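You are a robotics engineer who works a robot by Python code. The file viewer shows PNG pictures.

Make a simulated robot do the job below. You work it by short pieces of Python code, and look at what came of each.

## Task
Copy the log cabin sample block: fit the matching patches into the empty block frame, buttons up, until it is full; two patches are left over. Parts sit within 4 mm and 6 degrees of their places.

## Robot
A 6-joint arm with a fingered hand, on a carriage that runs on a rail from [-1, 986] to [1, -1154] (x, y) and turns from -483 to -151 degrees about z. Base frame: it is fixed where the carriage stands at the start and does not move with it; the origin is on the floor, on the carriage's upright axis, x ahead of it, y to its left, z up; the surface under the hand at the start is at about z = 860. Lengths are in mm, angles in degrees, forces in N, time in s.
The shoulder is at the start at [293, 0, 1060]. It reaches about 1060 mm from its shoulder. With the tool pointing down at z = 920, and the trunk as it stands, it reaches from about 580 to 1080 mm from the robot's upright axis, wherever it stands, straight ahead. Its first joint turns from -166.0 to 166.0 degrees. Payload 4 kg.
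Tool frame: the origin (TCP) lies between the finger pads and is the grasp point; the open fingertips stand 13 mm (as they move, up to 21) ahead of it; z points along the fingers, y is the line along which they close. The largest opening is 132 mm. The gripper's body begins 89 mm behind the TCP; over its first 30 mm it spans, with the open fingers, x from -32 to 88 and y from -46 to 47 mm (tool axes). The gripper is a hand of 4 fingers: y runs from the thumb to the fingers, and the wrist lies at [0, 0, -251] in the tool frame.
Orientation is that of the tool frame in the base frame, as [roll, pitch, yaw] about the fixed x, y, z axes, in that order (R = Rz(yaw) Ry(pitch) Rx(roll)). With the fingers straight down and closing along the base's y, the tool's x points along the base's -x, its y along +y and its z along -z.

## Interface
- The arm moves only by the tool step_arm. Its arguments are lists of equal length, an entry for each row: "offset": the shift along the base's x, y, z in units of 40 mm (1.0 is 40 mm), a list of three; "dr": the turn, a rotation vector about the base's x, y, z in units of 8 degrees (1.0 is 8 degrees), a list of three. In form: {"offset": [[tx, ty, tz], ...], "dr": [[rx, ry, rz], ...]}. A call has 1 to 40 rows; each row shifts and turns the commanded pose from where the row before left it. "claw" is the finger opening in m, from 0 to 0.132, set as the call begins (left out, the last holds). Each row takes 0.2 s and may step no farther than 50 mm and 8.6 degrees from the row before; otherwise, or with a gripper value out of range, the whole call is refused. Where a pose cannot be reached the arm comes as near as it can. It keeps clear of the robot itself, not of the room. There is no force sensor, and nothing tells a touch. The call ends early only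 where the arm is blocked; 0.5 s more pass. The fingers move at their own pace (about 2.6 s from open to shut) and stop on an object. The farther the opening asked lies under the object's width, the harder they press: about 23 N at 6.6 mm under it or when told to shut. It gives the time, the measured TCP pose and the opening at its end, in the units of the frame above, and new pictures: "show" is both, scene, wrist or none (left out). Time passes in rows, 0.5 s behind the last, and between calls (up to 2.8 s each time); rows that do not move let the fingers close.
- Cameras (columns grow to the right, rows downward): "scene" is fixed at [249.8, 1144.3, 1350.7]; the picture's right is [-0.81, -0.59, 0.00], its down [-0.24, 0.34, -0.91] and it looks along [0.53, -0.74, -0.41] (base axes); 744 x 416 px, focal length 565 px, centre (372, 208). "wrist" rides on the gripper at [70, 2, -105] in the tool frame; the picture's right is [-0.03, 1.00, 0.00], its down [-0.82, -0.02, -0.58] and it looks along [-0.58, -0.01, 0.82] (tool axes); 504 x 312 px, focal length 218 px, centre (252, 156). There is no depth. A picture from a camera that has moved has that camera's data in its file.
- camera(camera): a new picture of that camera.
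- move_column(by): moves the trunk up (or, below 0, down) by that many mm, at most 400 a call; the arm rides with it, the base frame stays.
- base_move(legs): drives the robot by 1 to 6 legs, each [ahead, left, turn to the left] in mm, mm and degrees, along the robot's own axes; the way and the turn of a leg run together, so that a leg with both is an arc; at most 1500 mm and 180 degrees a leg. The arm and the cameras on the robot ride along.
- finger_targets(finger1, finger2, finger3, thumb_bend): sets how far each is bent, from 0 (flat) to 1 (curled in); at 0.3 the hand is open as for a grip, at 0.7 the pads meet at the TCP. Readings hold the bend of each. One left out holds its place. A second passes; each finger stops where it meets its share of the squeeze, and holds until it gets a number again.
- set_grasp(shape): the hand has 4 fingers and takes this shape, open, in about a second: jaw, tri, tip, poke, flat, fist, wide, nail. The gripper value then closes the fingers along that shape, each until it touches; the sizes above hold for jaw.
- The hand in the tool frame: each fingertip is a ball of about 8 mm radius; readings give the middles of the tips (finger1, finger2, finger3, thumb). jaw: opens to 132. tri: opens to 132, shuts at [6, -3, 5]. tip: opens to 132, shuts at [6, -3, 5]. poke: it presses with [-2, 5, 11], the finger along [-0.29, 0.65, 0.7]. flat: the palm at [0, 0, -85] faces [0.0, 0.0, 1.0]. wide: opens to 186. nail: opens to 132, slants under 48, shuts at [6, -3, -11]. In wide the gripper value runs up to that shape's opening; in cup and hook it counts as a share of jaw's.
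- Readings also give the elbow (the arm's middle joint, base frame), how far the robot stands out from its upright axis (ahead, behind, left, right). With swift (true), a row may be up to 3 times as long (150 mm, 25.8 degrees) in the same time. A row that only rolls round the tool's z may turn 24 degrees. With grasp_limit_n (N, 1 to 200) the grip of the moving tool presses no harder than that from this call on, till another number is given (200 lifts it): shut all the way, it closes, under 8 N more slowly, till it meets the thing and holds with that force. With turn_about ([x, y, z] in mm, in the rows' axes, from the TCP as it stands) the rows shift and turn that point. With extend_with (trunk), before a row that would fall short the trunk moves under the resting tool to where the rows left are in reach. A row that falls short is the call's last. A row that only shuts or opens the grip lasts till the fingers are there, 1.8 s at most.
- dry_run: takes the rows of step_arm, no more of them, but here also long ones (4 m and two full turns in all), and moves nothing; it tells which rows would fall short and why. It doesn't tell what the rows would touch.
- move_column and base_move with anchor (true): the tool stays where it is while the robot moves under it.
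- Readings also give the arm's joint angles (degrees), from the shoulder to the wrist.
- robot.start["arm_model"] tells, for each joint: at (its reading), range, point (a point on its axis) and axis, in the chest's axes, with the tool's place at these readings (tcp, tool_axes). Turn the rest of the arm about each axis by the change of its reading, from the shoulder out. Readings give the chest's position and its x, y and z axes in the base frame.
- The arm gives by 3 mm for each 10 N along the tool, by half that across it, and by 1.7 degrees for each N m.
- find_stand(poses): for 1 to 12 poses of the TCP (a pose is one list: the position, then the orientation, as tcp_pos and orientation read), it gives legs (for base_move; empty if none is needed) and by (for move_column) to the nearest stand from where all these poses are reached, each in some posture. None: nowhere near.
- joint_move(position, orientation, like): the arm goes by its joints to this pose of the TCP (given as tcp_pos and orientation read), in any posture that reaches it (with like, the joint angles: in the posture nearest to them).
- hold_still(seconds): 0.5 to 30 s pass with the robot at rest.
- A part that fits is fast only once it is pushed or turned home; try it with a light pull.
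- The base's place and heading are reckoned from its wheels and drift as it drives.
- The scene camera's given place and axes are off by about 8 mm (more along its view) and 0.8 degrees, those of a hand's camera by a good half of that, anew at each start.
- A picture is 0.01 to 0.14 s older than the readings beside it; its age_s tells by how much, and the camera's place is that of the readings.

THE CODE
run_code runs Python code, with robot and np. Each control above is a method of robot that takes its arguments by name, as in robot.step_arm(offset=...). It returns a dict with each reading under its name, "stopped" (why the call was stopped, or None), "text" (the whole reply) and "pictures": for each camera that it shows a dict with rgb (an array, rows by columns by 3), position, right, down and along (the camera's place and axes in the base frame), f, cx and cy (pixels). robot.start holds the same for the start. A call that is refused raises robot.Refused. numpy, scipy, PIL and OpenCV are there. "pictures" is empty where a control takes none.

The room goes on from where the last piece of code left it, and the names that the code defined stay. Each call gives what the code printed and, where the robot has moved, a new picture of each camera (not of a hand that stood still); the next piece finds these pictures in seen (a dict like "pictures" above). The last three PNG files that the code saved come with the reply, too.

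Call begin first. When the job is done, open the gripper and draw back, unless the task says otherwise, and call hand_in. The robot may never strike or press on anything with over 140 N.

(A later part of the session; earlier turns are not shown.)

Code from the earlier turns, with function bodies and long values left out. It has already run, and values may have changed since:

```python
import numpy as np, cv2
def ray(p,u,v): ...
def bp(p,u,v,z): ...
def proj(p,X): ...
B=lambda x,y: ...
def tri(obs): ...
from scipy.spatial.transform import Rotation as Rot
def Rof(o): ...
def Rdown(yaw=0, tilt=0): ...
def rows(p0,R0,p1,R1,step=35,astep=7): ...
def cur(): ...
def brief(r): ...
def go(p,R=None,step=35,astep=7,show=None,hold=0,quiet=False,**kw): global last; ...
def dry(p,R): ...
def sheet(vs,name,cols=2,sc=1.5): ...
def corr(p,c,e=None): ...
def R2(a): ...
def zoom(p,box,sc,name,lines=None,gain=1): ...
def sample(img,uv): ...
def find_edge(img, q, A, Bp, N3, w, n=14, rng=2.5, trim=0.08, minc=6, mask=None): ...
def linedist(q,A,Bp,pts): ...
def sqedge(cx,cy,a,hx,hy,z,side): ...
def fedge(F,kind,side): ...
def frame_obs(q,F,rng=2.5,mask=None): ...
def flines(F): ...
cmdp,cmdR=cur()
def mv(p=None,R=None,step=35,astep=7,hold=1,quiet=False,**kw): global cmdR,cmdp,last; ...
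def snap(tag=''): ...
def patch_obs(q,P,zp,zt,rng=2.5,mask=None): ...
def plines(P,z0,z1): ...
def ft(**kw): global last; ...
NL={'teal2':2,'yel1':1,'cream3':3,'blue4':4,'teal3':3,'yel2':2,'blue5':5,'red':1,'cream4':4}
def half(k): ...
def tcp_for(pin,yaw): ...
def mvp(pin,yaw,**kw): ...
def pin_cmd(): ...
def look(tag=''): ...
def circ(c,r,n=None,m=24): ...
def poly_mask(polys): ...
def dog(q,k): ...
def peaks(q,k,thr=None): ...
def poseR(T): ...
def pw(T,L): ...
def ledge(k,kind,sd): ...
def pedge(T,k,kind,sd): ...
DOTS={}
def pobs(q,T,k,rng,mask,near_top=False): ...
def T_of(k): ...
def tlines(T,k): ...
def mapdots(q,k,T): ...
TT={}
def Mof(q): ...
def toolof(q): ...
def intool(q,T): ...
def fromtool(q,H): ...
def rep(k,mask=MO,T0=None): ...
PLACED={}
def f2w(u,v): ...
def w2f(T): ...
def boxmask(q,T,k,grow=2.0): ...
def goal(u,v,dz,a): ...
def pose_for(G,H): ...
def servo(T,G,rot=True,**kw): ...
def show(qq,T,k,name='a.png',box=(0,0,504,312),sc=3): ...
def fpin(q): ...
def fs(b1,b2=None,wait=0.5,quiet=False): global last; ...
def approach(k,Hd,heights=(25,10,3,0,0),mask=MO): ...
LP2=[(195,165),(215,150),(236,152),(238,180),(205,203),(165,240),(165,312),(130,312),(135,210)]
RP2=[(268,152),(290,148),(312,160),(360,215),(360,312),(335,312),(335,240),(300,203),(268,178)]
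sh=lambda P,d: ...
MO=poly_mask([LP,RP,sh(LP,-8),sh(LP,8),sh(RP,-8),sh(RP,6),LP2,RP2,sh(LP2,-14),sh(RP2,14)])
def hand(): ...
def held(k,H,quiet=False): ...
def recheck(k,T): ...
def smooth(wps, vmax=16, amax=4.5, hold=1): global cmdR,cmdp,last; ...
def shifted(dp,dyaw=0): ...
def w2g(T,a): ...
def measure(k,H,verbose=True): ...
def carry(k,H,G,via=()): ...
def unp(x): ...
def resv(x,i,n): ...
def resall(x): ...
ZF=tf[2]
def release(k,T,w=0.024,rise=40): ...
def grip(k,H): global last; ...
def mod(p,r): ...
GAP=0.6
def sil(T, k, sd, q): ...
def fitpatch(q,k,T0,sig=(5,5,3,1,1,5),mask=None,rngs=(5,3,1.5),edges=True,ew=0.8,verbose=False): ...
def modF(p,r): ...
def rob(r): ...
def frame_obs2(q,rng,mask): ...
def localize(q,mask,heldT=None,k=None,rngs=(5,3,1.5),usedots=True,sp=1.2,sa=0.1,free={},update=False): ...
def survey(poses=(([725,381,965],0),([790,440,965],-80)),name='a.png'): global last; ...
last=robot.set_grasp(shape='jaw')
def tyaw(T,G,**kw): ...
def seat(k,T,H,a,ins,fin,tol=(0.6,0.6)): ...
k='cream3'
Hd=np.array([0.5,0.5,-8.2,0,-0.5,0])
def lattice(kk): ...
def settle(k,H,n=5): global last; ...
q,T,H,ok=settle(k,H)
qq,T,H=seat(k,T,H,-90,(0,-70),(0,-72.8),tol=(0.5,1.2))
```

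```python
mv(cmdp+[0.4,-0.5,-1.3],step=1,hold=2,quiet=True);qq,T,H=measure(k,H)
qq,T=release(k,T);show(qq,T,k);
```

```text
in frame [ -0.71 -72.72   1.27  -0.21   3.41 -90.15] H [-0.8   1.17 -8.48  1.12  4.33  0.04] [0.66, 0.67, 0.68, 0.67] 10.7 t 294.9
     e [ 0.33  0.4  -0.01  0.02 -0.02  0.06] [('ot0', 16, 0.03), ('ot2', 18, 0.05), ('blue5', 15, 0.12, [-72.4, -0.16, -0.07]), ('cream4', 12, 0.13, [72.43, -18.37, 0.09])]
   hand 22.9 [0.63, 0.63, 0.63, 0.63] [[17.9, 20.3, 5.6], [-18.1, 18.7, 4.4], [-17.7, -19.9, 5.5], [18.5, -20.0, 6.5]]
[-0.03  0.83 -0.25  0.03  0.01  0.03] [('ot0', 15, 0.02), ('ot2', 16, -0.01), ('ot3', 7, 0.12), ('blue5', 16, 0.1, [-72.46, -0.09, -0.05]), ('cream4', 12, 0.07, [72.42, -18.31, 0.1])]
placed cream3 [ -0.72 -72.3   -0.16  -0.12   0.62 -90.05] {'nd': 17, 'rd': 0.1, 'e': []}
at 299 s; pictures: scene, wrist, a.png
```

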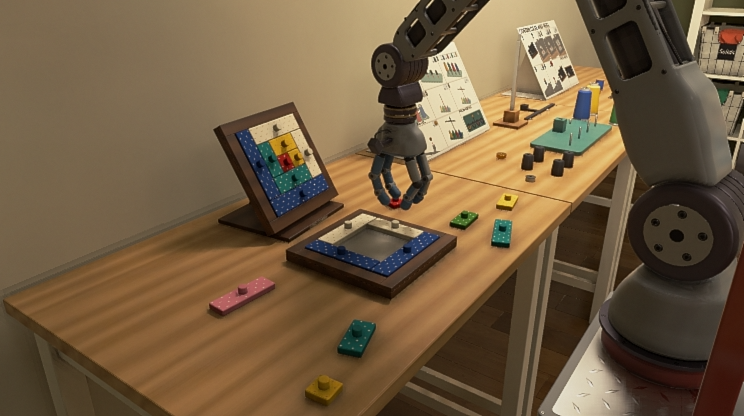

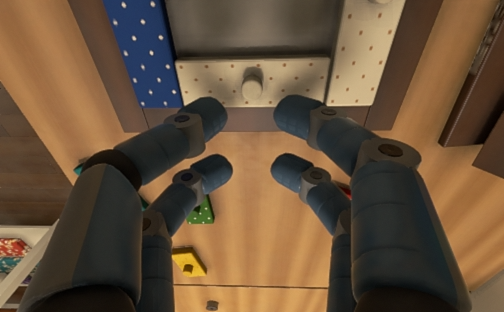

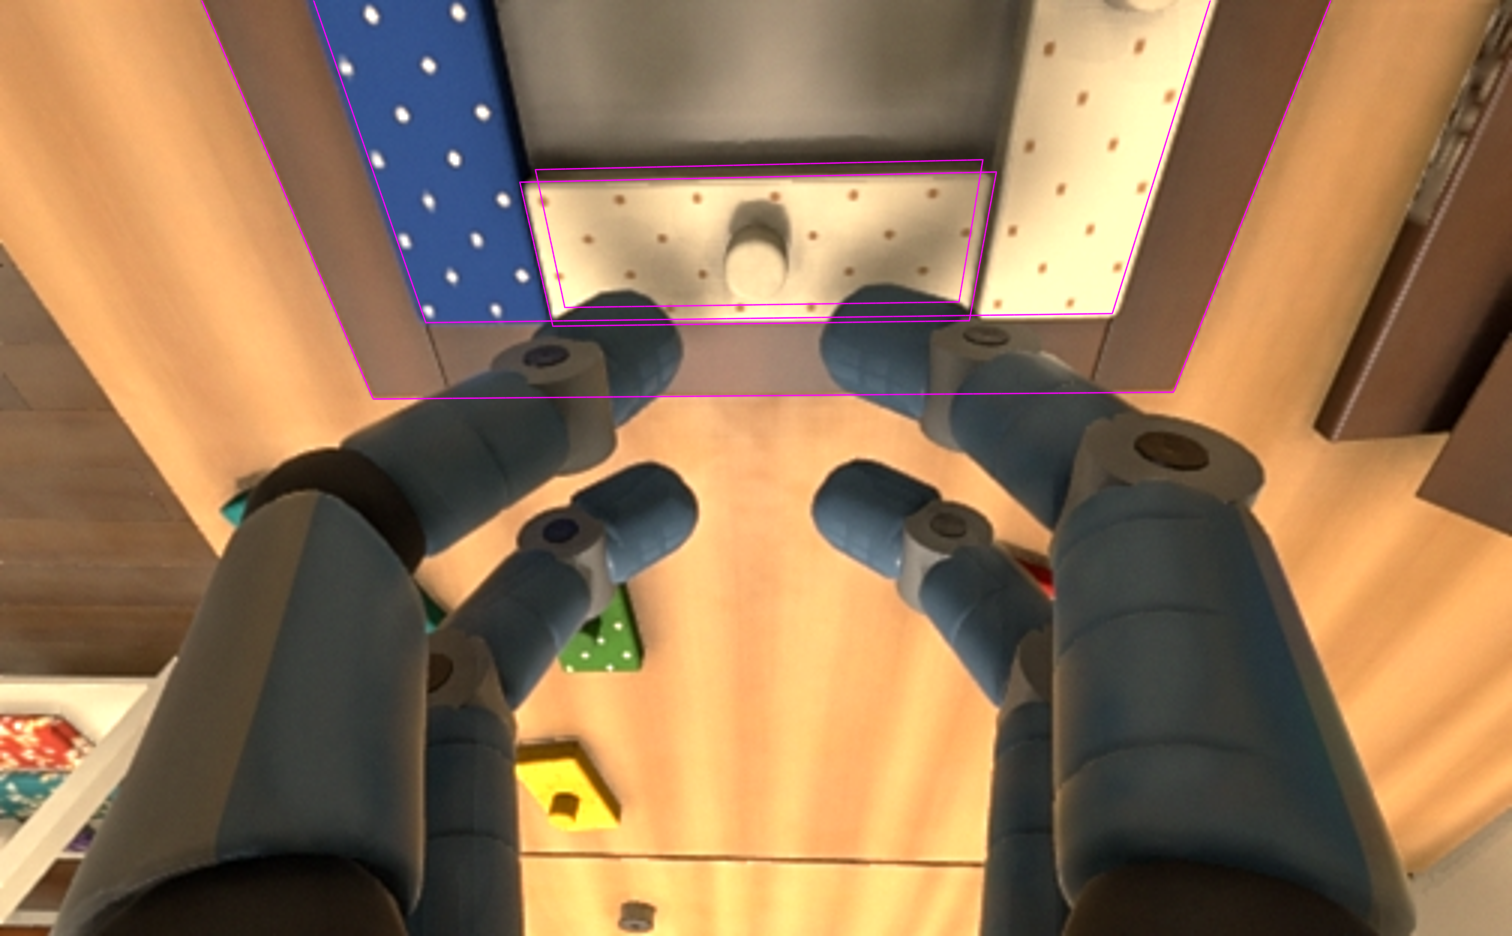

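```python
PLACED[k][2:5]=[ZF,0,0]
def tyaw(T,G,gain=0.55,**kw):
    da=(G[5]-T[5]+180)%360-180;d=G[:3]-T[:3]
    d[:2]=np.where(abs(d[:2])<1.2,gain*d[:2],d[:2]-np.sign(d[:2])*1.2*(1-gain))
    dR=Rot.from_euler('z',da*(1 if abs(da)>0.6 else 0.5),degrees=True)
    mv(T[:3]+d+dR.apply(cmdp-T[:3]),dR*cmdR,**{**dict(hold=2,quiet=True,step=2,astep=1),**kw})
k='teal3'
mv(cmdp+[0,0,10],claw=0.028,hold=0,quiet=True)
smooth([tcp_for([630,180,940],15)],vmax=35,amax=7,hold=1)
q,T,H=approach(k,Hd,heights=(40,10,3,0));TT[k]=T
zoom(q,(90,50,420,210),4.5,'a.png',tlines(T,k),1.3);hand()
```

```text
rel [  0.98   1.31 -47.47   0.    -0.76   0.14] 14 0.06
  rel [ -0.19   1.2  -18.22   0.06  -1.05   0.21] 9 0.04
  rel [  1.24   0.49 -11.55   0.05  -1.13   0.3 ] 7 0.04
  rel [-0.02  1.06 -7.85  0.05 -1.06  0.27] 7 0.04
   hand 26.7 [0.61, 0.62, 0.62, 0.62] [[17.7, 22.1, 4.5], [-18.6, 21.5, 5.1], [-18.1, -22.1, 4.5], [19.3, -22.4, 5.9]]
at 307 s; pictures: scene, wrist, a.png
```

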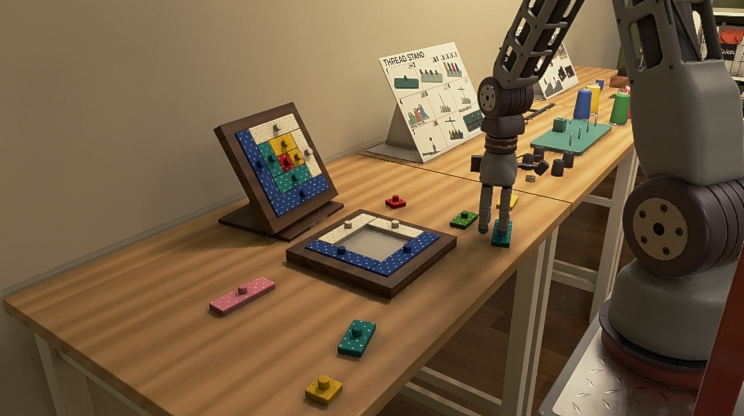

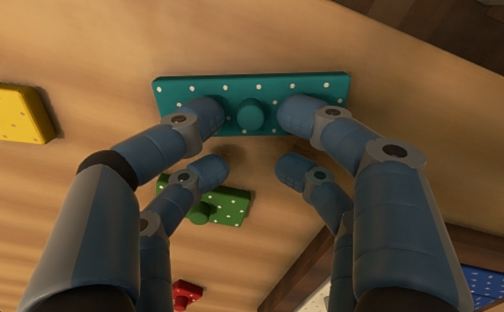

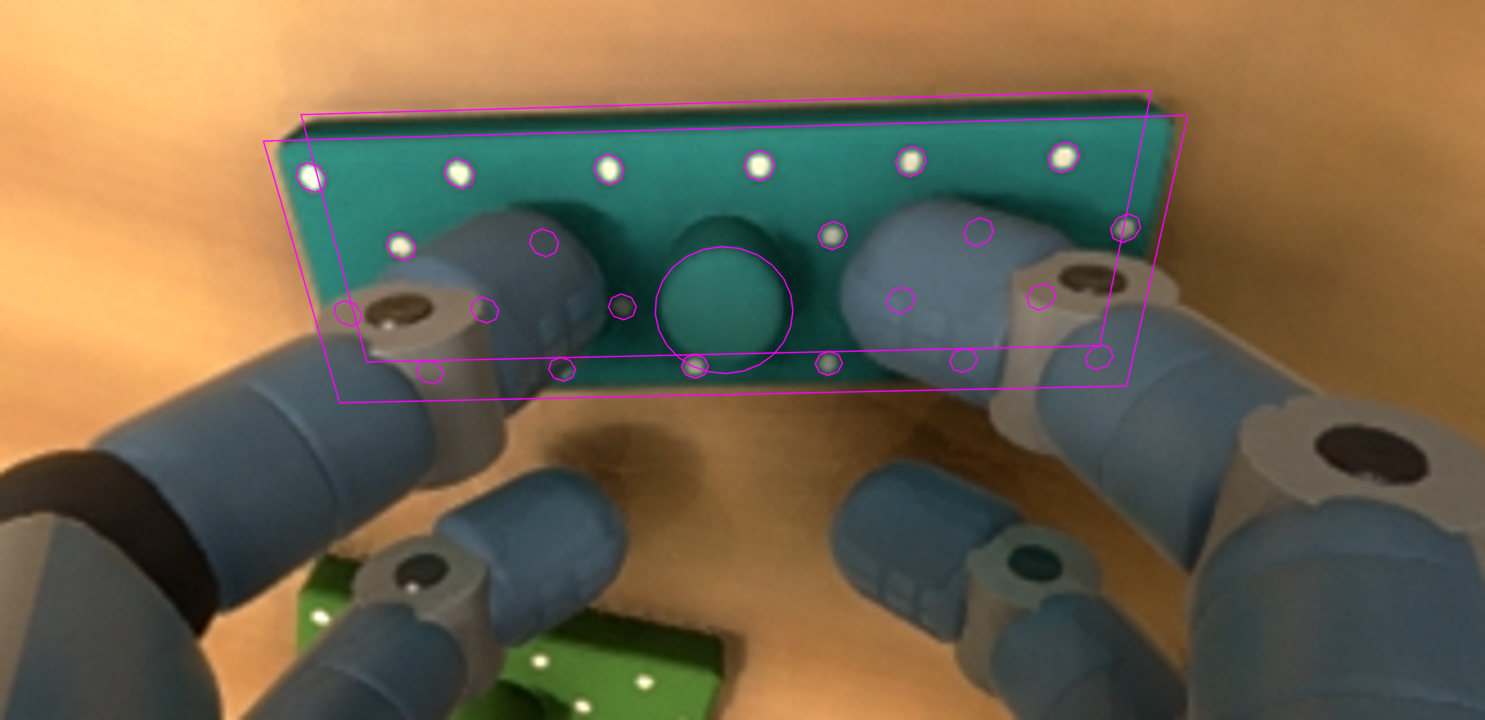

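```python
def grip2(k,H):
    mv(claw=0.011,hold=8,quiet=True,grasp_limit_n=4);q,T,H=held(k,H)
    mv(cmdp+[0,0,6],step=3,hold=12,quiet=True);q,T,H=held(k,H)
    q,T,H,ok=settle(k,H,7);hand()
    return q,T,H,ok and last['width']>8.5 and H[2]>-10.6
q,T,H,ok=grip2(k,H)
if ok:
    carry(k,H,goal(-34,0.15,30,0));qq,T,H=measure(k,H)
    servo(T,goal(-34,0.15,16,0),step=5,astep=1.5);qq,T,H=measure(k,H);show(qq,T,k)
```

```text
held [ 0.24  1.67 -7.55  0.   -1.12  0.03] 8 0.05 [0.66, 0.68, 0.69, 0.67] 11.1
  held [ 0.46  1.42 -7.79 -0.26 -0.77 -0.03] 7 0.03 [0.66, 0.66, 0.67, 0.67] 12.6
  held [ 0.6   1.96 -8.51  1.6  -0.62 -0.08] 7 0.04 [0.66, 0.66, 0.67, 0.68] 10.6
  held [ 0.6   1.79 -8.69  0.4  -0.7  -0.08] 7 0.04 [0.66, 0.66, 0.67, 0.68] 9.9
  held [ 0.6   1.79 -8.69  0.41 -0.7  -0.07] 7 0.04 [0.66, 0.66, 0.67, 0.68] 9.9
   hand 9.9 [0.66, 0.66, 0.67, 0.68] [[18.6, 15.3, 6.2], [-17.9, 14.7, 5.9], [-18.1, -12.5, 4.6], [18.6, -13.0, 5.6]]
  in frame [-33.53  -0.81  30.17   1.68   0.71  -0.33] H [ 0.68  2.33 -8.61  1.93 -0.04 -0.  ] [0.66, 0.66, 0.67, 0.68] 10.7 t 323.2
     e [-0.15  0.14 -0.29 -0.02  0.09 -0.02] [('ot0', 21, 0.07), ('ot1', 16, 0.05), ('ot3', 16, -0.02), ('blue5', 31, 0.1, [-72.54, -0.21, -0.02]), ('blue4', 7, 0.07, [18.1, 72.65, -90.02]), ('cream4', 6, 0.11, [72.54, -18.37, 0.12]), ('cream3', 5, 0.09, [-0.77, -72.35, -90.03])]
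  in frame [-34.28  -0.09  19.36  -0.25 -14.86   0.2 ] H [  0.22   2.25  -5.21   2.01 -14.97  -0.51] [0.66, 0.66, 0.67, 0.68] 10.7 t 324.4
     e [ 0.4   0.69 -0.19 -0.04  0.04  0.07] [('ot0', 24, 0.04), ('ot1', 15, 0.09), ('ot3', 16, 0.01), ('blue5', 30, 0.1, [-72.52, -0.18, -0.04]), ('blue4', 7, 0.06, [18.13, 72.64, -90.03]), ('cream4', 7, 0.08, [72.54, -18.39, 0.12]), ('cream3', 6, 0.08, [-0.8, -72.34, -90.03])]
at 324 s; pictures: scene, wrist, a.png
```

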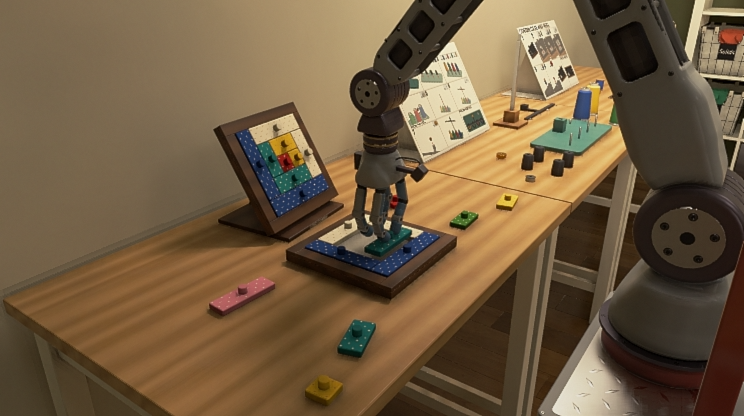

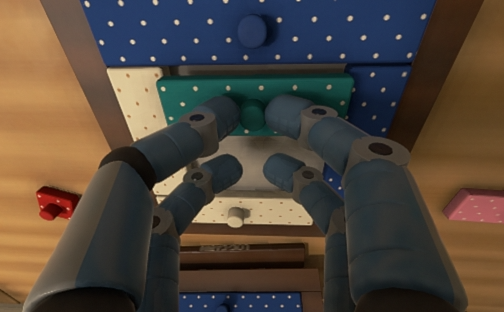

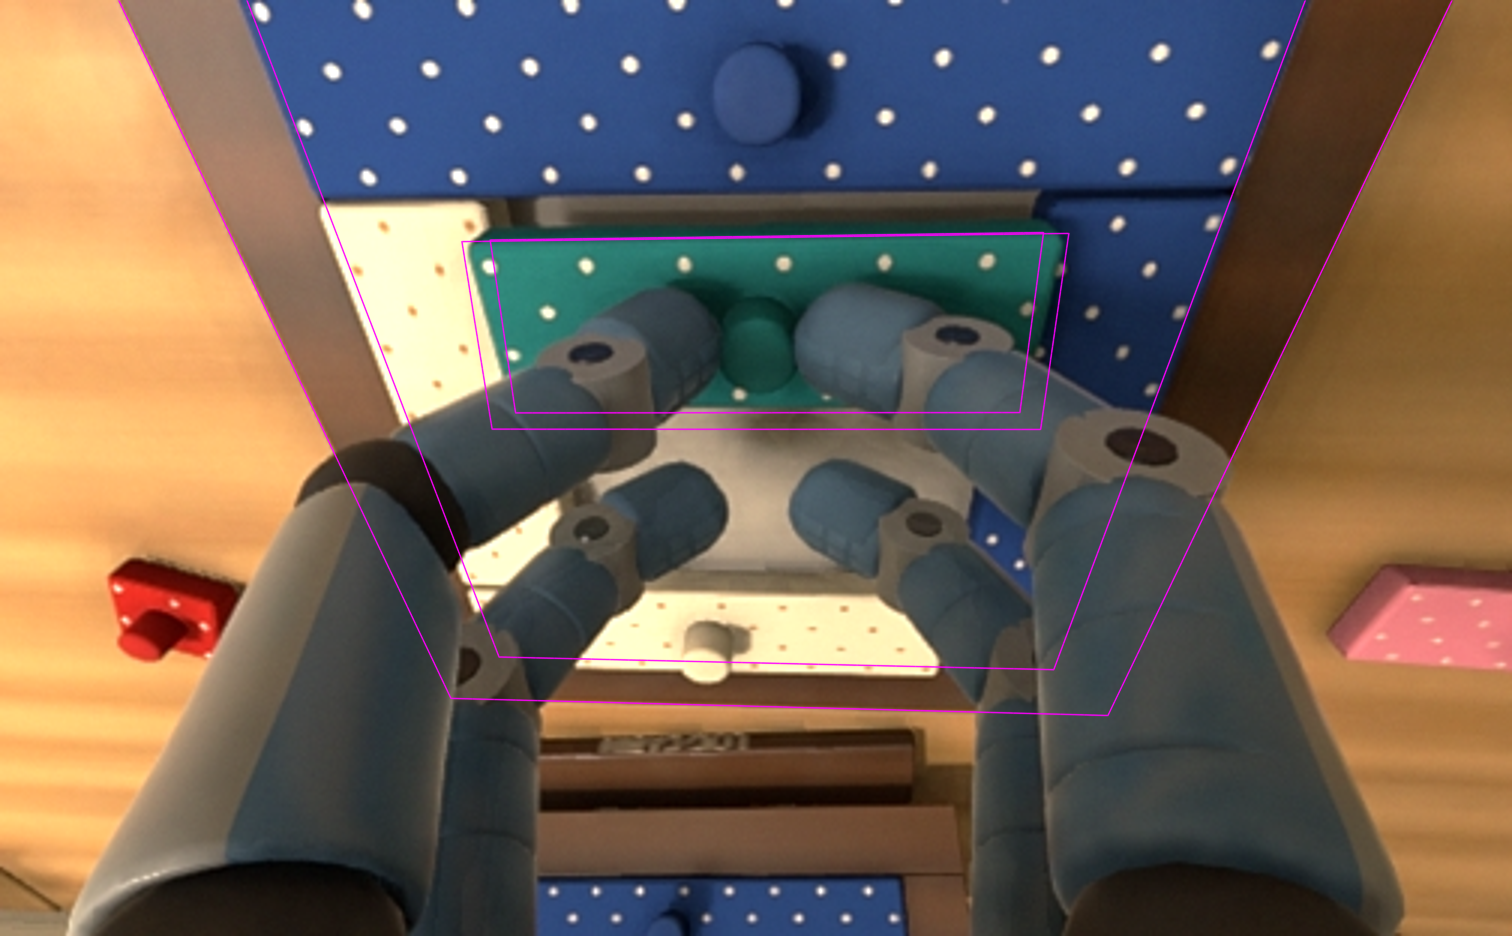

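```python
LC=[(241,108),(233,99),(222,95),(205,100),(190,111),(178,118),(176,124),(138,143),(120,147),(100,160),(93,175),(20,312),(150,312),(156,180),(195,160),(218,152),(220,140),(238,125)]
RC=[(261,108),(268,98),(285,94),(310,101),(318,104),(338,110),(340,117),(372,137),(395,138),(410,152),(410,165),(468,290),(468,312),(348,312),(340,175),(316,155),(295,145),(293,136),(268,125)]
MC=cv2.dilate(poly_mask([LC,RC,LP2,RP2,sh(LP2,16),sh(RP2,-16),sh(LP2,-8),sh(RP2,8)]).astype(np.uint8),cv2.getStructuringElement(cv2.MORPH_ELLIPSE,(7,7)))>0
def fitheld(q,k,H):
    T0=fromtool(q,H);n=NL[k]
    T,inf=fitpatch(q,k,T0,mask=MC,sig=(2,2,1.5,2,2,2),rngs=(5,3,1.5),edges=False)
    if n<3 or inf['nd']<7: T,inf=fitpatch(q,k,T,mask=MC,sig=(2,2,1.5,3,3,3),rngs=(1.5,1.5),edges=True)
    return T,inf
def held(k,H,quiet=False):
    q=look(k);T,inf=fitheld(q,k,H);H2=intool(q,T)
    if not quiet: print('  held',H2.round(2),inf['nd'],inf['rd'],last['bend'],last['width'])
    if last['width']<5 or (inf['rd'] or 9)>0.6 or abs(H2[2]-H[2])>2: print(inf,H2);hand();raise RuntimeError('lost the patch?')
    return q,T,H2
H=np.array([0.68,2.33,-8.61,1.93,-0.04,0]);q,T,H=held(k,H);qq,T,H=measure(k,H)
zoom(qq,(130,55,380,160),6,'a.png',tlines(T,k),1.4);
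```

```text
held [ 0.7   2.33 -8.59  2.02 -0.39 -0.01] 11 0.24 [0.66, 0.66, 0.67, 0.68] 10.7
  in frame [-33.81  -0.14  15.98  -0.15  -0.28   0.13] H [ 0.7   2.33 -8.58  2.03 -0.39 -0.01] [0.66, 0.66, 0.67, 0.68] 10.7 t 324.4
     e [ 0.4   0.69 -0.19 -0.04  0.04  0.07] [('ot0', 22, 0.04), ('ot1', 16, 0.08), ('ot3', 17, 0.01), ('blue5', 30, 0.1, [-72.52, -0.17, -0.04]), ('blue4', 7, 0.07, [18.14, 72.65, -90.03]), ('cream4', 6, 0.06, [72.52, -18.4, 0.12]), ('cream3', 7, 0.07, [-0.78, -72.34, -90.04])]
at 324 s; pictures: a.png
```

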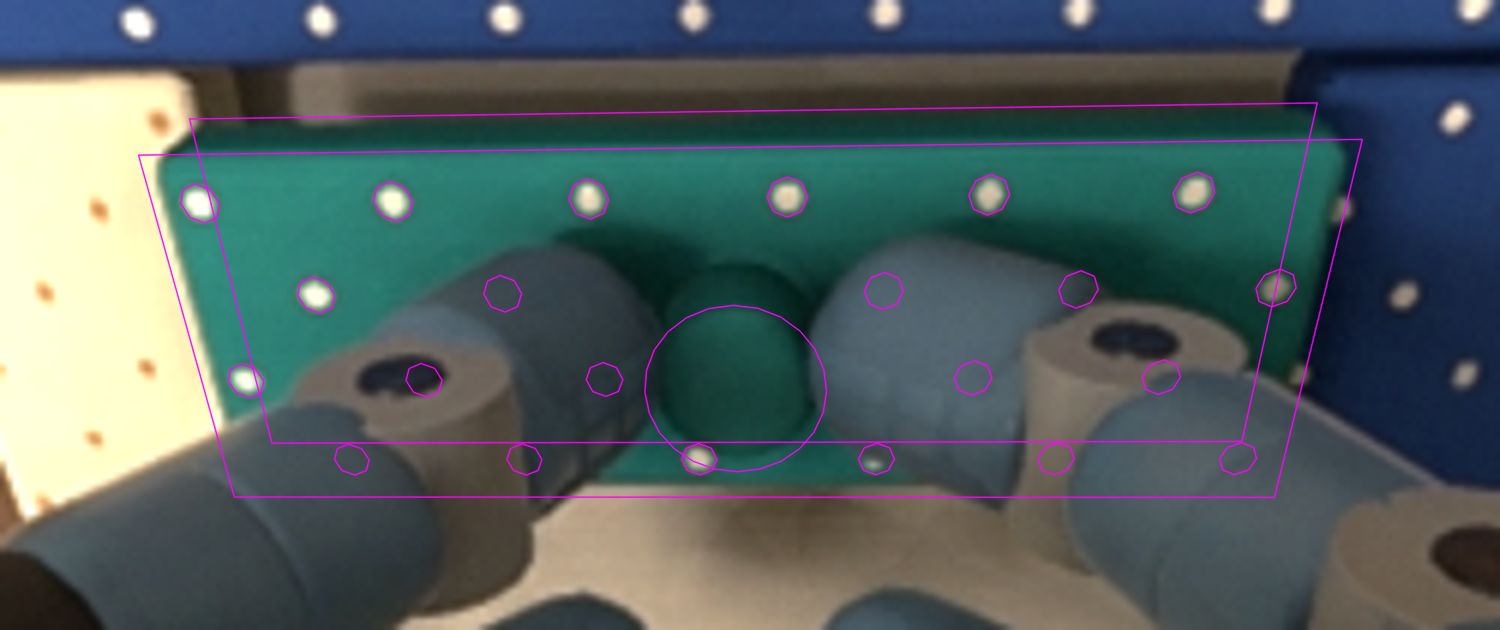

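```python
qq,T,H=seat(k,T,H,0,(-34.5,0.1),(-37.1,0.1),tol=(1.2,0.5))
```

```text
in frame [-34.1    0.07  14.45  -0.1   -0.3    0.15] H [ 0.7   2.33 -8.59  2.02 -0.42 -0.02] [0.66, 0.66, 0.67, 0.68] 10.7 t 325.2
  in frame [-34.53   0.87  10.6   -0.08  -0.35   0.14] H [ 0.7   2.33 -8.58  2.04 -0.48 -0.01] [0.66, 0.66, 0.67, 0.68] 10.7 t 326.1
  in frame [-34.72   0.12   9.1   -0.09  -0.33   0.12] H [ 0.7   2.33 -8.57  2.04 -0.47 -0.01] [0.66, 0.66, 0.67, 0.68] 10.7 t 326.8
  in frame [-34.76   0.17   4.9   -0.14  -0.36   0.1 ] H [ 0.7   2.32 -8.57  2.03 -0.48 -0.02] [0.66, 0.66, 0.67, 0.68] 10.7 t 327.9
  in frame [-34.56  -0.74   0.89  -0.11  -0.18  -0.35] H [ 0.67  2.42 -8.56  2.03 -0.29  0.01] [0.65, 0.66, 0.67, 0.68] 11.0 t 328.8
  in frame [-36.53  -0.48   2.72  -2.4   -0.3    0.18] H [ 0.89  1.62 -8.28 -0.31 -0.43  0.01] [0.66, 0.67, 0.67, 0.67] 11.7 t 330.3
     e [ 0.32  0.07  0.09 -0.08  0.07  0.03] [('ot0', 24, 0.08), ('ot1', 17, 0.13), ('ot3', 16, -0.04), ('blue5', 37, 0.17, [-72.52, -0.25, -0.03]), ('blue4', 7, 0.09, [18.13, 72.6, -90.01]), ('cream4', 12, 0.12, [72.51, -18.39, 0.11]), ('cream3', 8, 0.08, [-0.79, -72.39, -90.04])]
at 330 s; pictures: scene, wrist, a.png
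```

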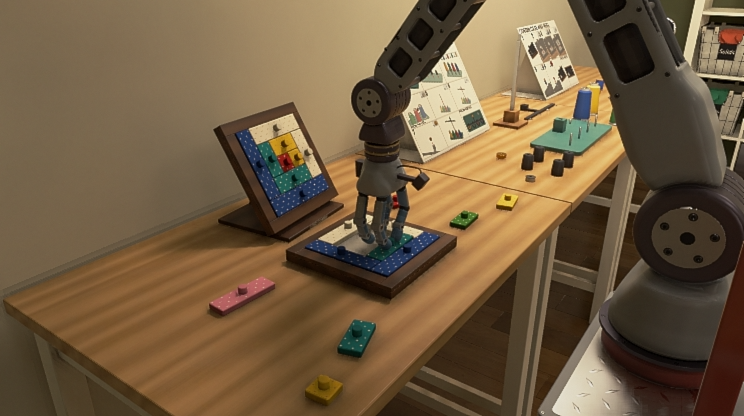

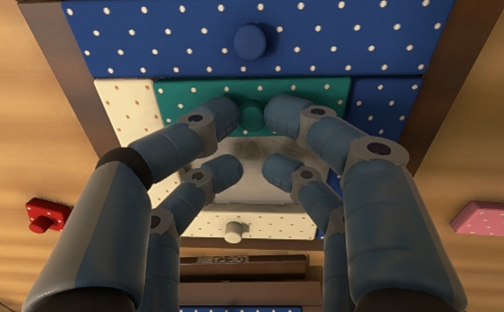

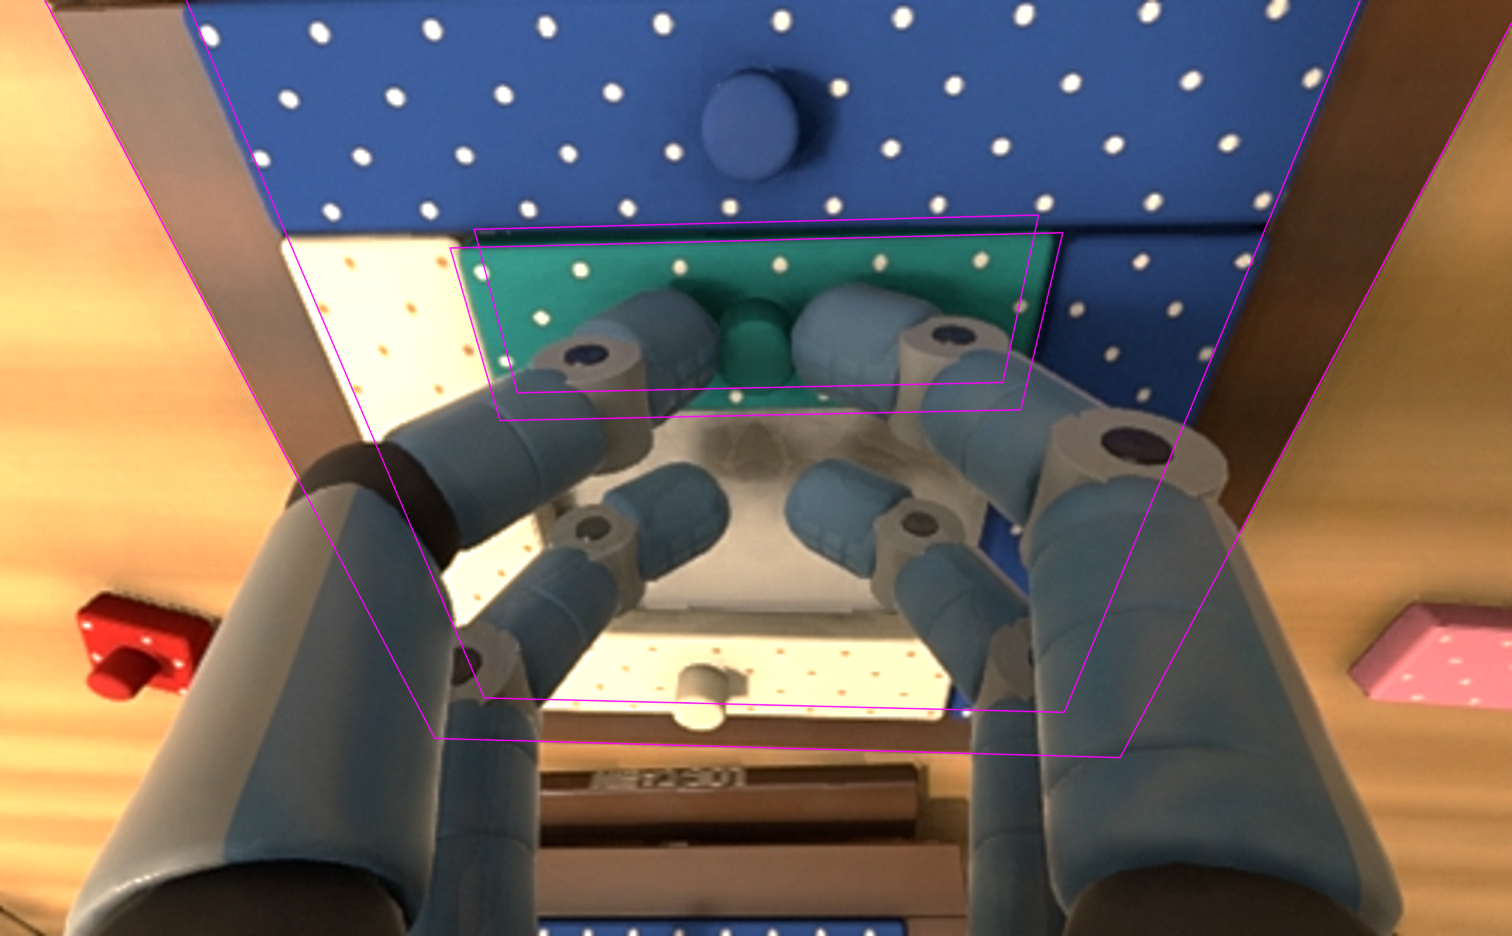

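```python
mv(cmdp+[-0.6,0.3,-2.2],step=1,hold=2,quiet=True);qq,T,H=measure(k,H,False)
if w2f(T)[0]>-36.8: mv(cmdp+[-0.6,0,0],step=1,hold=2,quiet=True);qq,T,H=measure(k,H,False)
if w2f(T)[2]<1.5: qq,T=release(k,T)
show(qq,T,k);
```

```text
in frame [-36.65   0.53   0.17   0.02  -0.98   0.03] H [ 1.16  1.82 -8.33  2.16 -1.1  -0.13] [0.66, 0.66, 0.67, 0.68] 10.1 t 331.5
  in frame [-37.17   0.43   0.18  -0.    -0.86  -0.03] H [ 1.4   2.36 -8.3   2.14 -0.98 -0.19] [0.66, 0.66, 0.67, 0.68] 10.7 t 332.2
   hand 25.2 [0.61, 0.63, 0.63, 0.63] [[18.1, 21.8, 5.2], [-17.8, 20.6, 5.3], [-17.4, -20.2, 4.8], [19.1, -19.3, 5.8]]
[-0.56 -1.43  1.21 -0.04  0.03  0.  ] [('ot0', 26, 0.03), ('ot1', 15, 0.01), ('ot3', 17, -0.04), ('blue5', 38, 0.12, [-72.53, -0.16, -0.01]), ('blue4', 6, 0.09, [18.1, 72.65, -90.03]), ('cream4', 9, 0.15, [72.56, -18.36, 0.12]), ('cream3', 7, 0.18, [-0.74, -72.34, -90.04])]
placed teal3 [-37.12   0.49   0.12  -0.2   -0.3   -0.05] {'nd': 13, 'rd': 0.06, 'e': []}
at 336 s; pictures: scene, wrist, a.png
```

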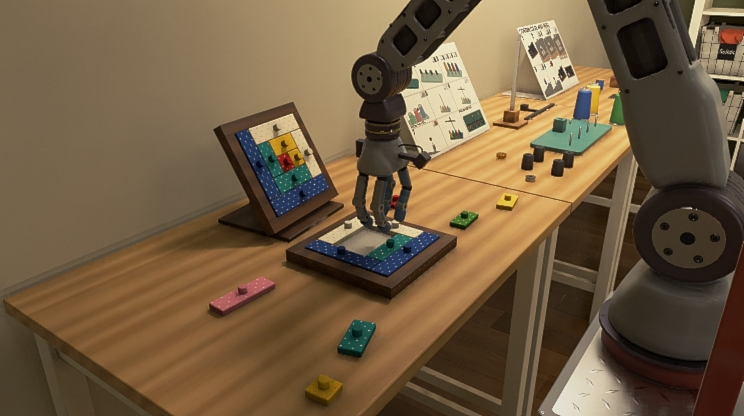

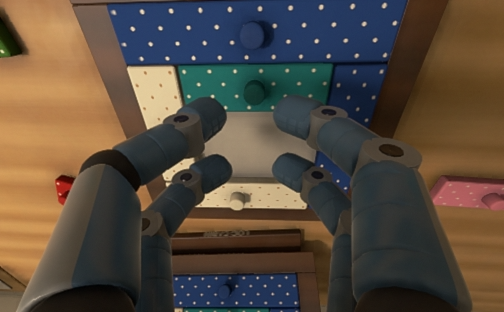

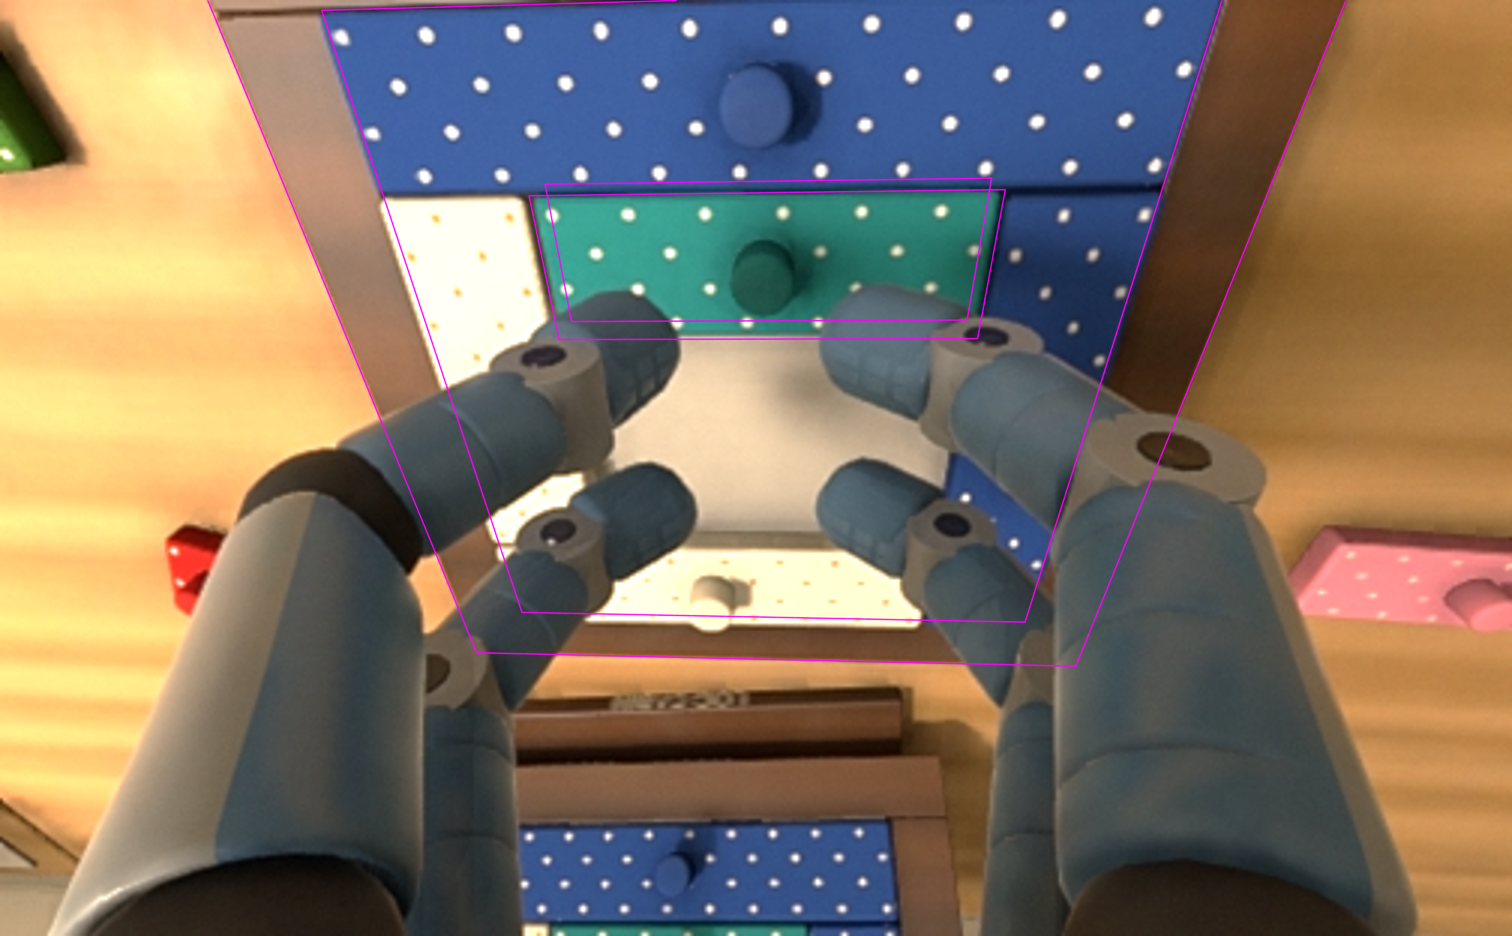

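```python
PLACED[k][2:5]=[ZF,0,0]
MO2=cv2.dilate(poly_mask([sh(LC,-16),sh(RC,15),sh(LC,-12),sh(RC,11),sh(LP2,-4),sh(RP2,4),sh(LP2,-12),sh(RP2,12)]).astype(np.uint8),cv2.getStructuringElement(cv2.MORPH_ELLIPSE,(7,7)))>0
k='teal2'
mv(cmdp+[0,0,10],claw=0.028,hold=0,quiet=True)
smooth([tcp_for([655,600,940],15)],vmax=35,amax=7,hold=1)
q,T,H=approach(k,Hd,heights=(40,10,3,0),mask=MO2);TT[k]=T
zoom(q,(130,55,380,160),6,'a.png',tlines(T,k),1.4);hand()
```

```text
rel [  0.7    2.34 -46.47   0.11  -0.69   0.19] 9 0.07
  rel [  1.91   0.21 -18.54  -0.14  -0.7    0.09] 7 0.06
  rel [ -0.17  -0.39 -11.91  -0.02  -0.92   0.16] 7 0.04
  rel [ 0.44  0.9  -7.83 -0.16 -0.77  0.12] 6 0.03
   hand 27.9 [0.62, 0.61, 0.62, 0.62] [[17.7, 21.7, 5.5], [-18.7, 21.5, 4.7], [-17.7, -21.9, 4.9], [18.6, -22.6, 5.2]]
at 343 s; pictures: scene, wrist, a.png
```

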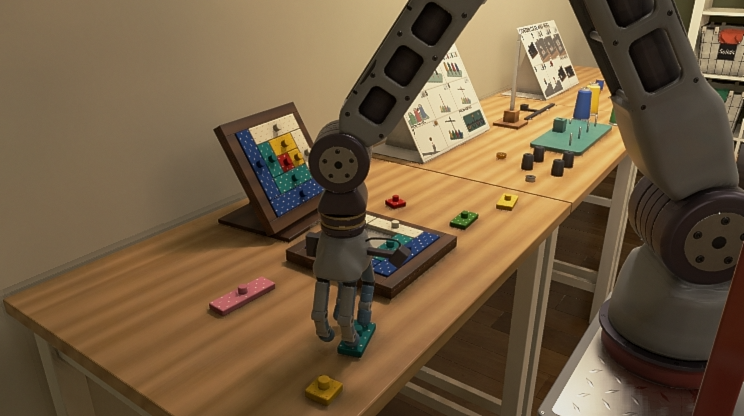

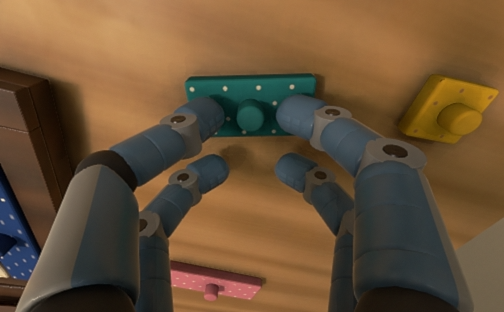

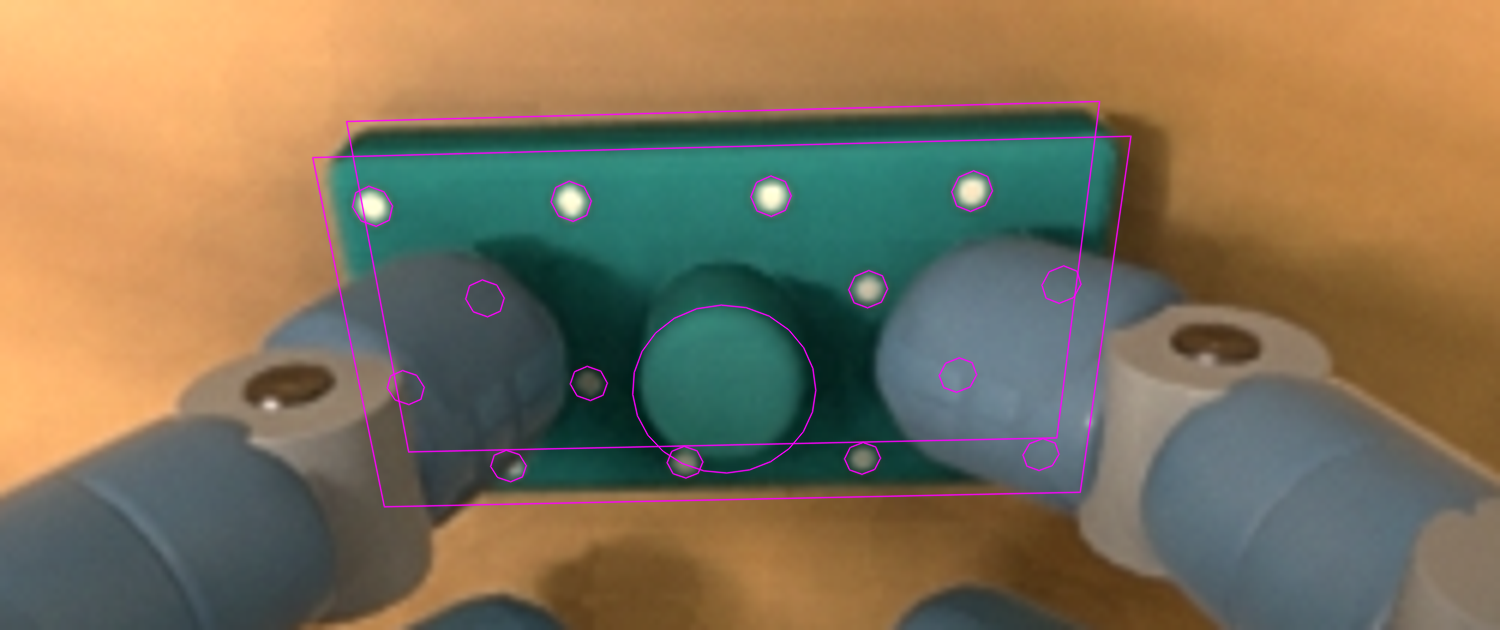

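```python
q,T,H,ok=grip2(k,H)
if ok:
    carry(k,H,goal(17.7,34,30,-90));qq,T,H=measure(k,H)
    servo(T,goal(17.7,34,16,-90),step=5,astep=1.5);qq,T,H=measure(k,H);show(qq,T,k)
```

```text
held [ 0.51  1.29 -7.55 -0.1  -0.76 -0.12] 5 0.04 [0.67, 0.7, 0.69, 0.67] 11.8
  held [ 0.73  1.65 -8.82 -0.12 -0.39 -0.18] 5 0.05 [0.66, 0.67, 0.66, 0.68] 10.3
  held [ 0.7   1.87 -8.82 -1.1  -0.45 -0.13] 5 0.04 [0.65, 0.67, 0.66, 0.68] 10.3
  held [ 0.74  1.96 -8.72  0.01 -0.33 -0.23] 5 0.05 [0.66, 0.67, 0.66, 0.68] 10.6
  held [ 0.72  1.97 -8.65  0.18 -0.33 -0.17] 5 0.04 [0.66, 0.67, 0.66, 0.68] 10.6
   hand 10.6 [0.66, 0.67, 0.66, 0.68] [[17.9, 15.3, 5.4], [-18.0, 12.4, 5.8], [-18.0, -14.8, 5.2], [18.8, -12.7, 6.4]]
  in frame [ 16.61  32.59  28.8    0.15  -0.25 -90.14] H [ 0.68  1.94 -8.59  0.15 -0.43 -0.3 ] [0.66, 0.67, 0.66, 0.68] 10.6 t 361.0
     e [-0.46  1.18  0.72  0.08 -0.01  0.02] [('ot0', 16, -0.05), ('ot2', 20, -0.01), ('ot3', 20, 0.08), ('blue5', 18, 0.09, [-72.52, -0.11, -0.04]), ('blue4', 22, 0.1, [18.16, 72.68, -90.02]), ('cream4', 5, 0.12, [72.52, -18.34, 0.12]), ('cream3', 5, 0.05, [-0.72, -72.36, -90.06]), ('teal3', 7, 0.09, [-37.11, 0.5, -0.05])]
  in frame [ 17.49  34.24  16.85  -0.14   0.14 -90.11] H [ 0.7   1.94 -8.58  0.15 -0.42 -0.29] [0.66, 0.67, 0.66, 0.68] 10.6 t 362.2
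     e [ 0.57  0.06  0.72  0.07 -0.05  0.01] [('ot0', 14, -0.01), ('ot2', 20, 0.06), ('ot3', 23, 0.0), ('blue5', 19, 0.09, [-72.52, -0.13, -0.05]), ('blue4', 24, 0.1, [18.18, 72.7, -90.01]), ('cream4', 3, 0.13, [72.56, -18.31, 0.11]), ('cream3', 6, 0.07, [-0.75, -72.38, -90.06]), ('teal3', 6, 0.09, [-37.09, 0.5, -0.05])]
at 362 s; pictures: scene, wrist, a.png
```

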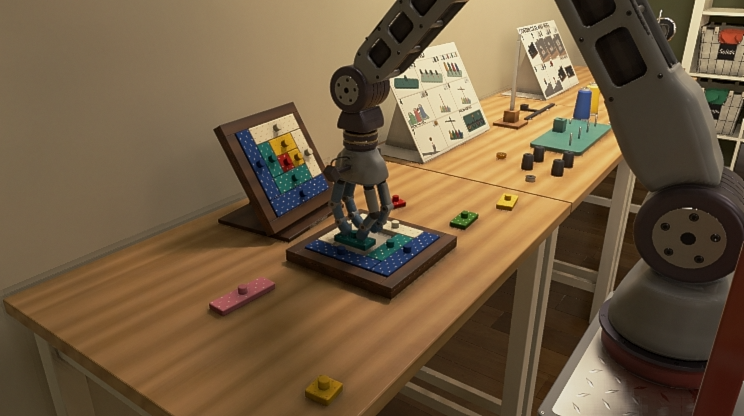

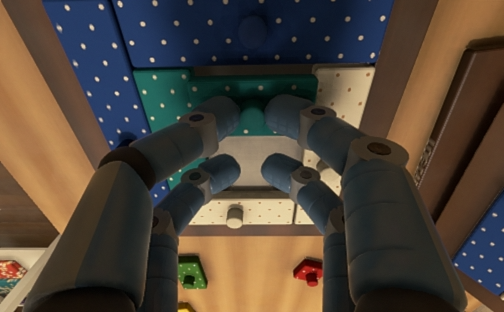

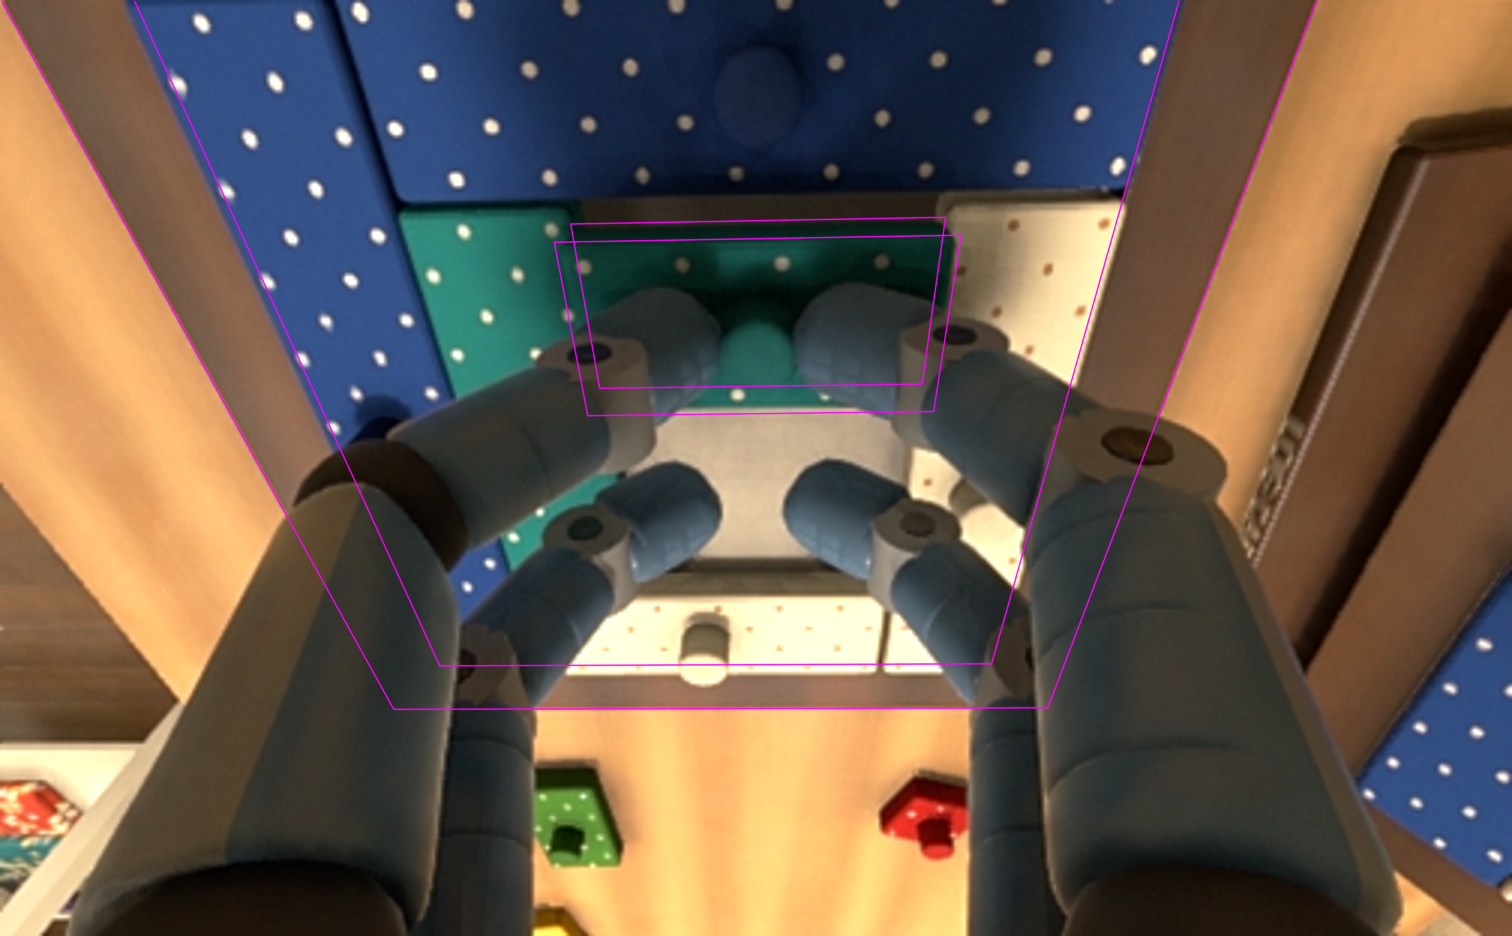

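```python
qq,T,H=seat(k,T,H,-90,(17.7,34.6),(17.7,37.3),tol=(0.6,1.2))
def finish(k,T,H,a,fin,axes):
    # axes: for u and v, the direction in which it should lie against a neighbour (0: free)
    for i in range(3):
        d=w2f(T);err=np.array(fin)-d[:2];need=err*np.array(axes)
        if d[2]<0.6 and need.max()<0.3:break
        step=np.where(np.array(axes)!=0,np.array(axes)*np.clip(need+0.15,0,1.0),0.4*err)
        mv(cmdp+np.r_[step,-max(0,min(d[2]-0.3,2))],step=1,hold=2,quiet=True);qq,T,H=measure(k,H,False)
    return T,H
if w2f(T)[2]<3:
    T,H=finish(k,T,H,-90,(17.7,37.25),(0,1))
    if w2f(T)[2]<1.5: qq,T=release(k,T);show(qq,T,k)
```

```text
in frame [ 17.33  34.21  13.93  -0.11   0.27 -90.12] H [ 0.68  1.95 -8.54  0.19 -0.34 -0.27] [0.66, 0.67, 0.66, 0.68] 10.6 t 363.1
  in frame [ 18.15  34.86  11.42  -0.08   0.2  -90.07] H [ 0.7   1.94 -8.6   0.21 -0.36 -0.26] [0.66, 0.67, 0.66, 0.68] 10.6 t 364.0
  in frame [ 17.8   35.24   8.55  -0.06   0.19 -90.08] H [ 0.72  1.93 -8.63  0.24 -0.4  -0.27] [0.66, 0.67, 0.66, 0.68] 10.6 t 364.9
  in frame [ 17.47  35.01   5.77  -0.07   0.27 -90.08] H [ 0.7   1.94 -8.6   0.18 -0.33 -0.28] [0.66, 0.67, 0.66, 0.68] 10.6 t 365.8
  in frame [ 16.73  34.44   1.64  -0.16   0.05 -90.14] H [ 0.71  1.94 -8.57  0.08 -0.56 -0.3 ] [0.66, 0.67, 0.66, 0.68] 10.6 t 366.9
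  in frame [ 18.52  35.81   1.1   -0.11   0.01 -90.1 ] H [ 0.71  1.94 -8.57  0.14 -0.57 -0.31] [0.66, 0.67, 0.66, 0.68] 10.6 t 368.0
     e [ 0.74 -0.25 -0.04 -0.   -0.01  0.02] [('ot0', 13, 0.05), ('ot2', 17, 0.02), ('ot3', 23, -0.05), ('blue5', 17, 0.14, [-72.54, -0.14, -0.05]), ('blue4', 26, 0.14, [18.11, 72.67, -90.01]), ('cream4', 3, 0.14, [72.53, -18.3, 0.11]), ('cream3', 11, 0.11, [-0.75, -72.39, -90.05]), ('teal3', 6, 0.12, [-37.12, 0.5, -0.07])]
  in frame [ 17.35  37.39   0.35  -0.56  -1.13 -90.18] H [ 0.81  1.88 -8.28 -0.29 -1.69 -0.39] [0.66, 0.67, 0.66, 0.68] 10.6 t 368.9
   hand 26.0 [0.63, 0.63, 0.63, 0.62] [[17.7, 19.5, 4.7], [-18.4, 20.3, 4.6], [-18.0, -20.2, 5.0], [18.7, -19.2, 4.7]]
[ 0.78  0.68  0.09  0.07 -0.04  0.04] [('ot0', 14, -0.05), ('ot2', 18, -0.01), ('ot3', 26, 0.02), ('blue5', 16, 0.12, [-72.52, -0.12, -0.05]), ('blue4', 30, 0.1, [18.17, 72.69, -90.03]), ('cream4', 3, 0.2, [72.52, -18.32, 0.12]), ('cream3', 7, 0.1, [-0.78, -72.36, -90.06]), ('teal3', 5, 0.05, [-37.08, 0.48, -0.05])]
placed teal2 [ 17.23  37.34   0.36   0.1   -0.68 -89.94] {'nd': 9, 'rd': 0.07, 'e': []}
at 373 s; pictures: scene, wrist, a.png
```

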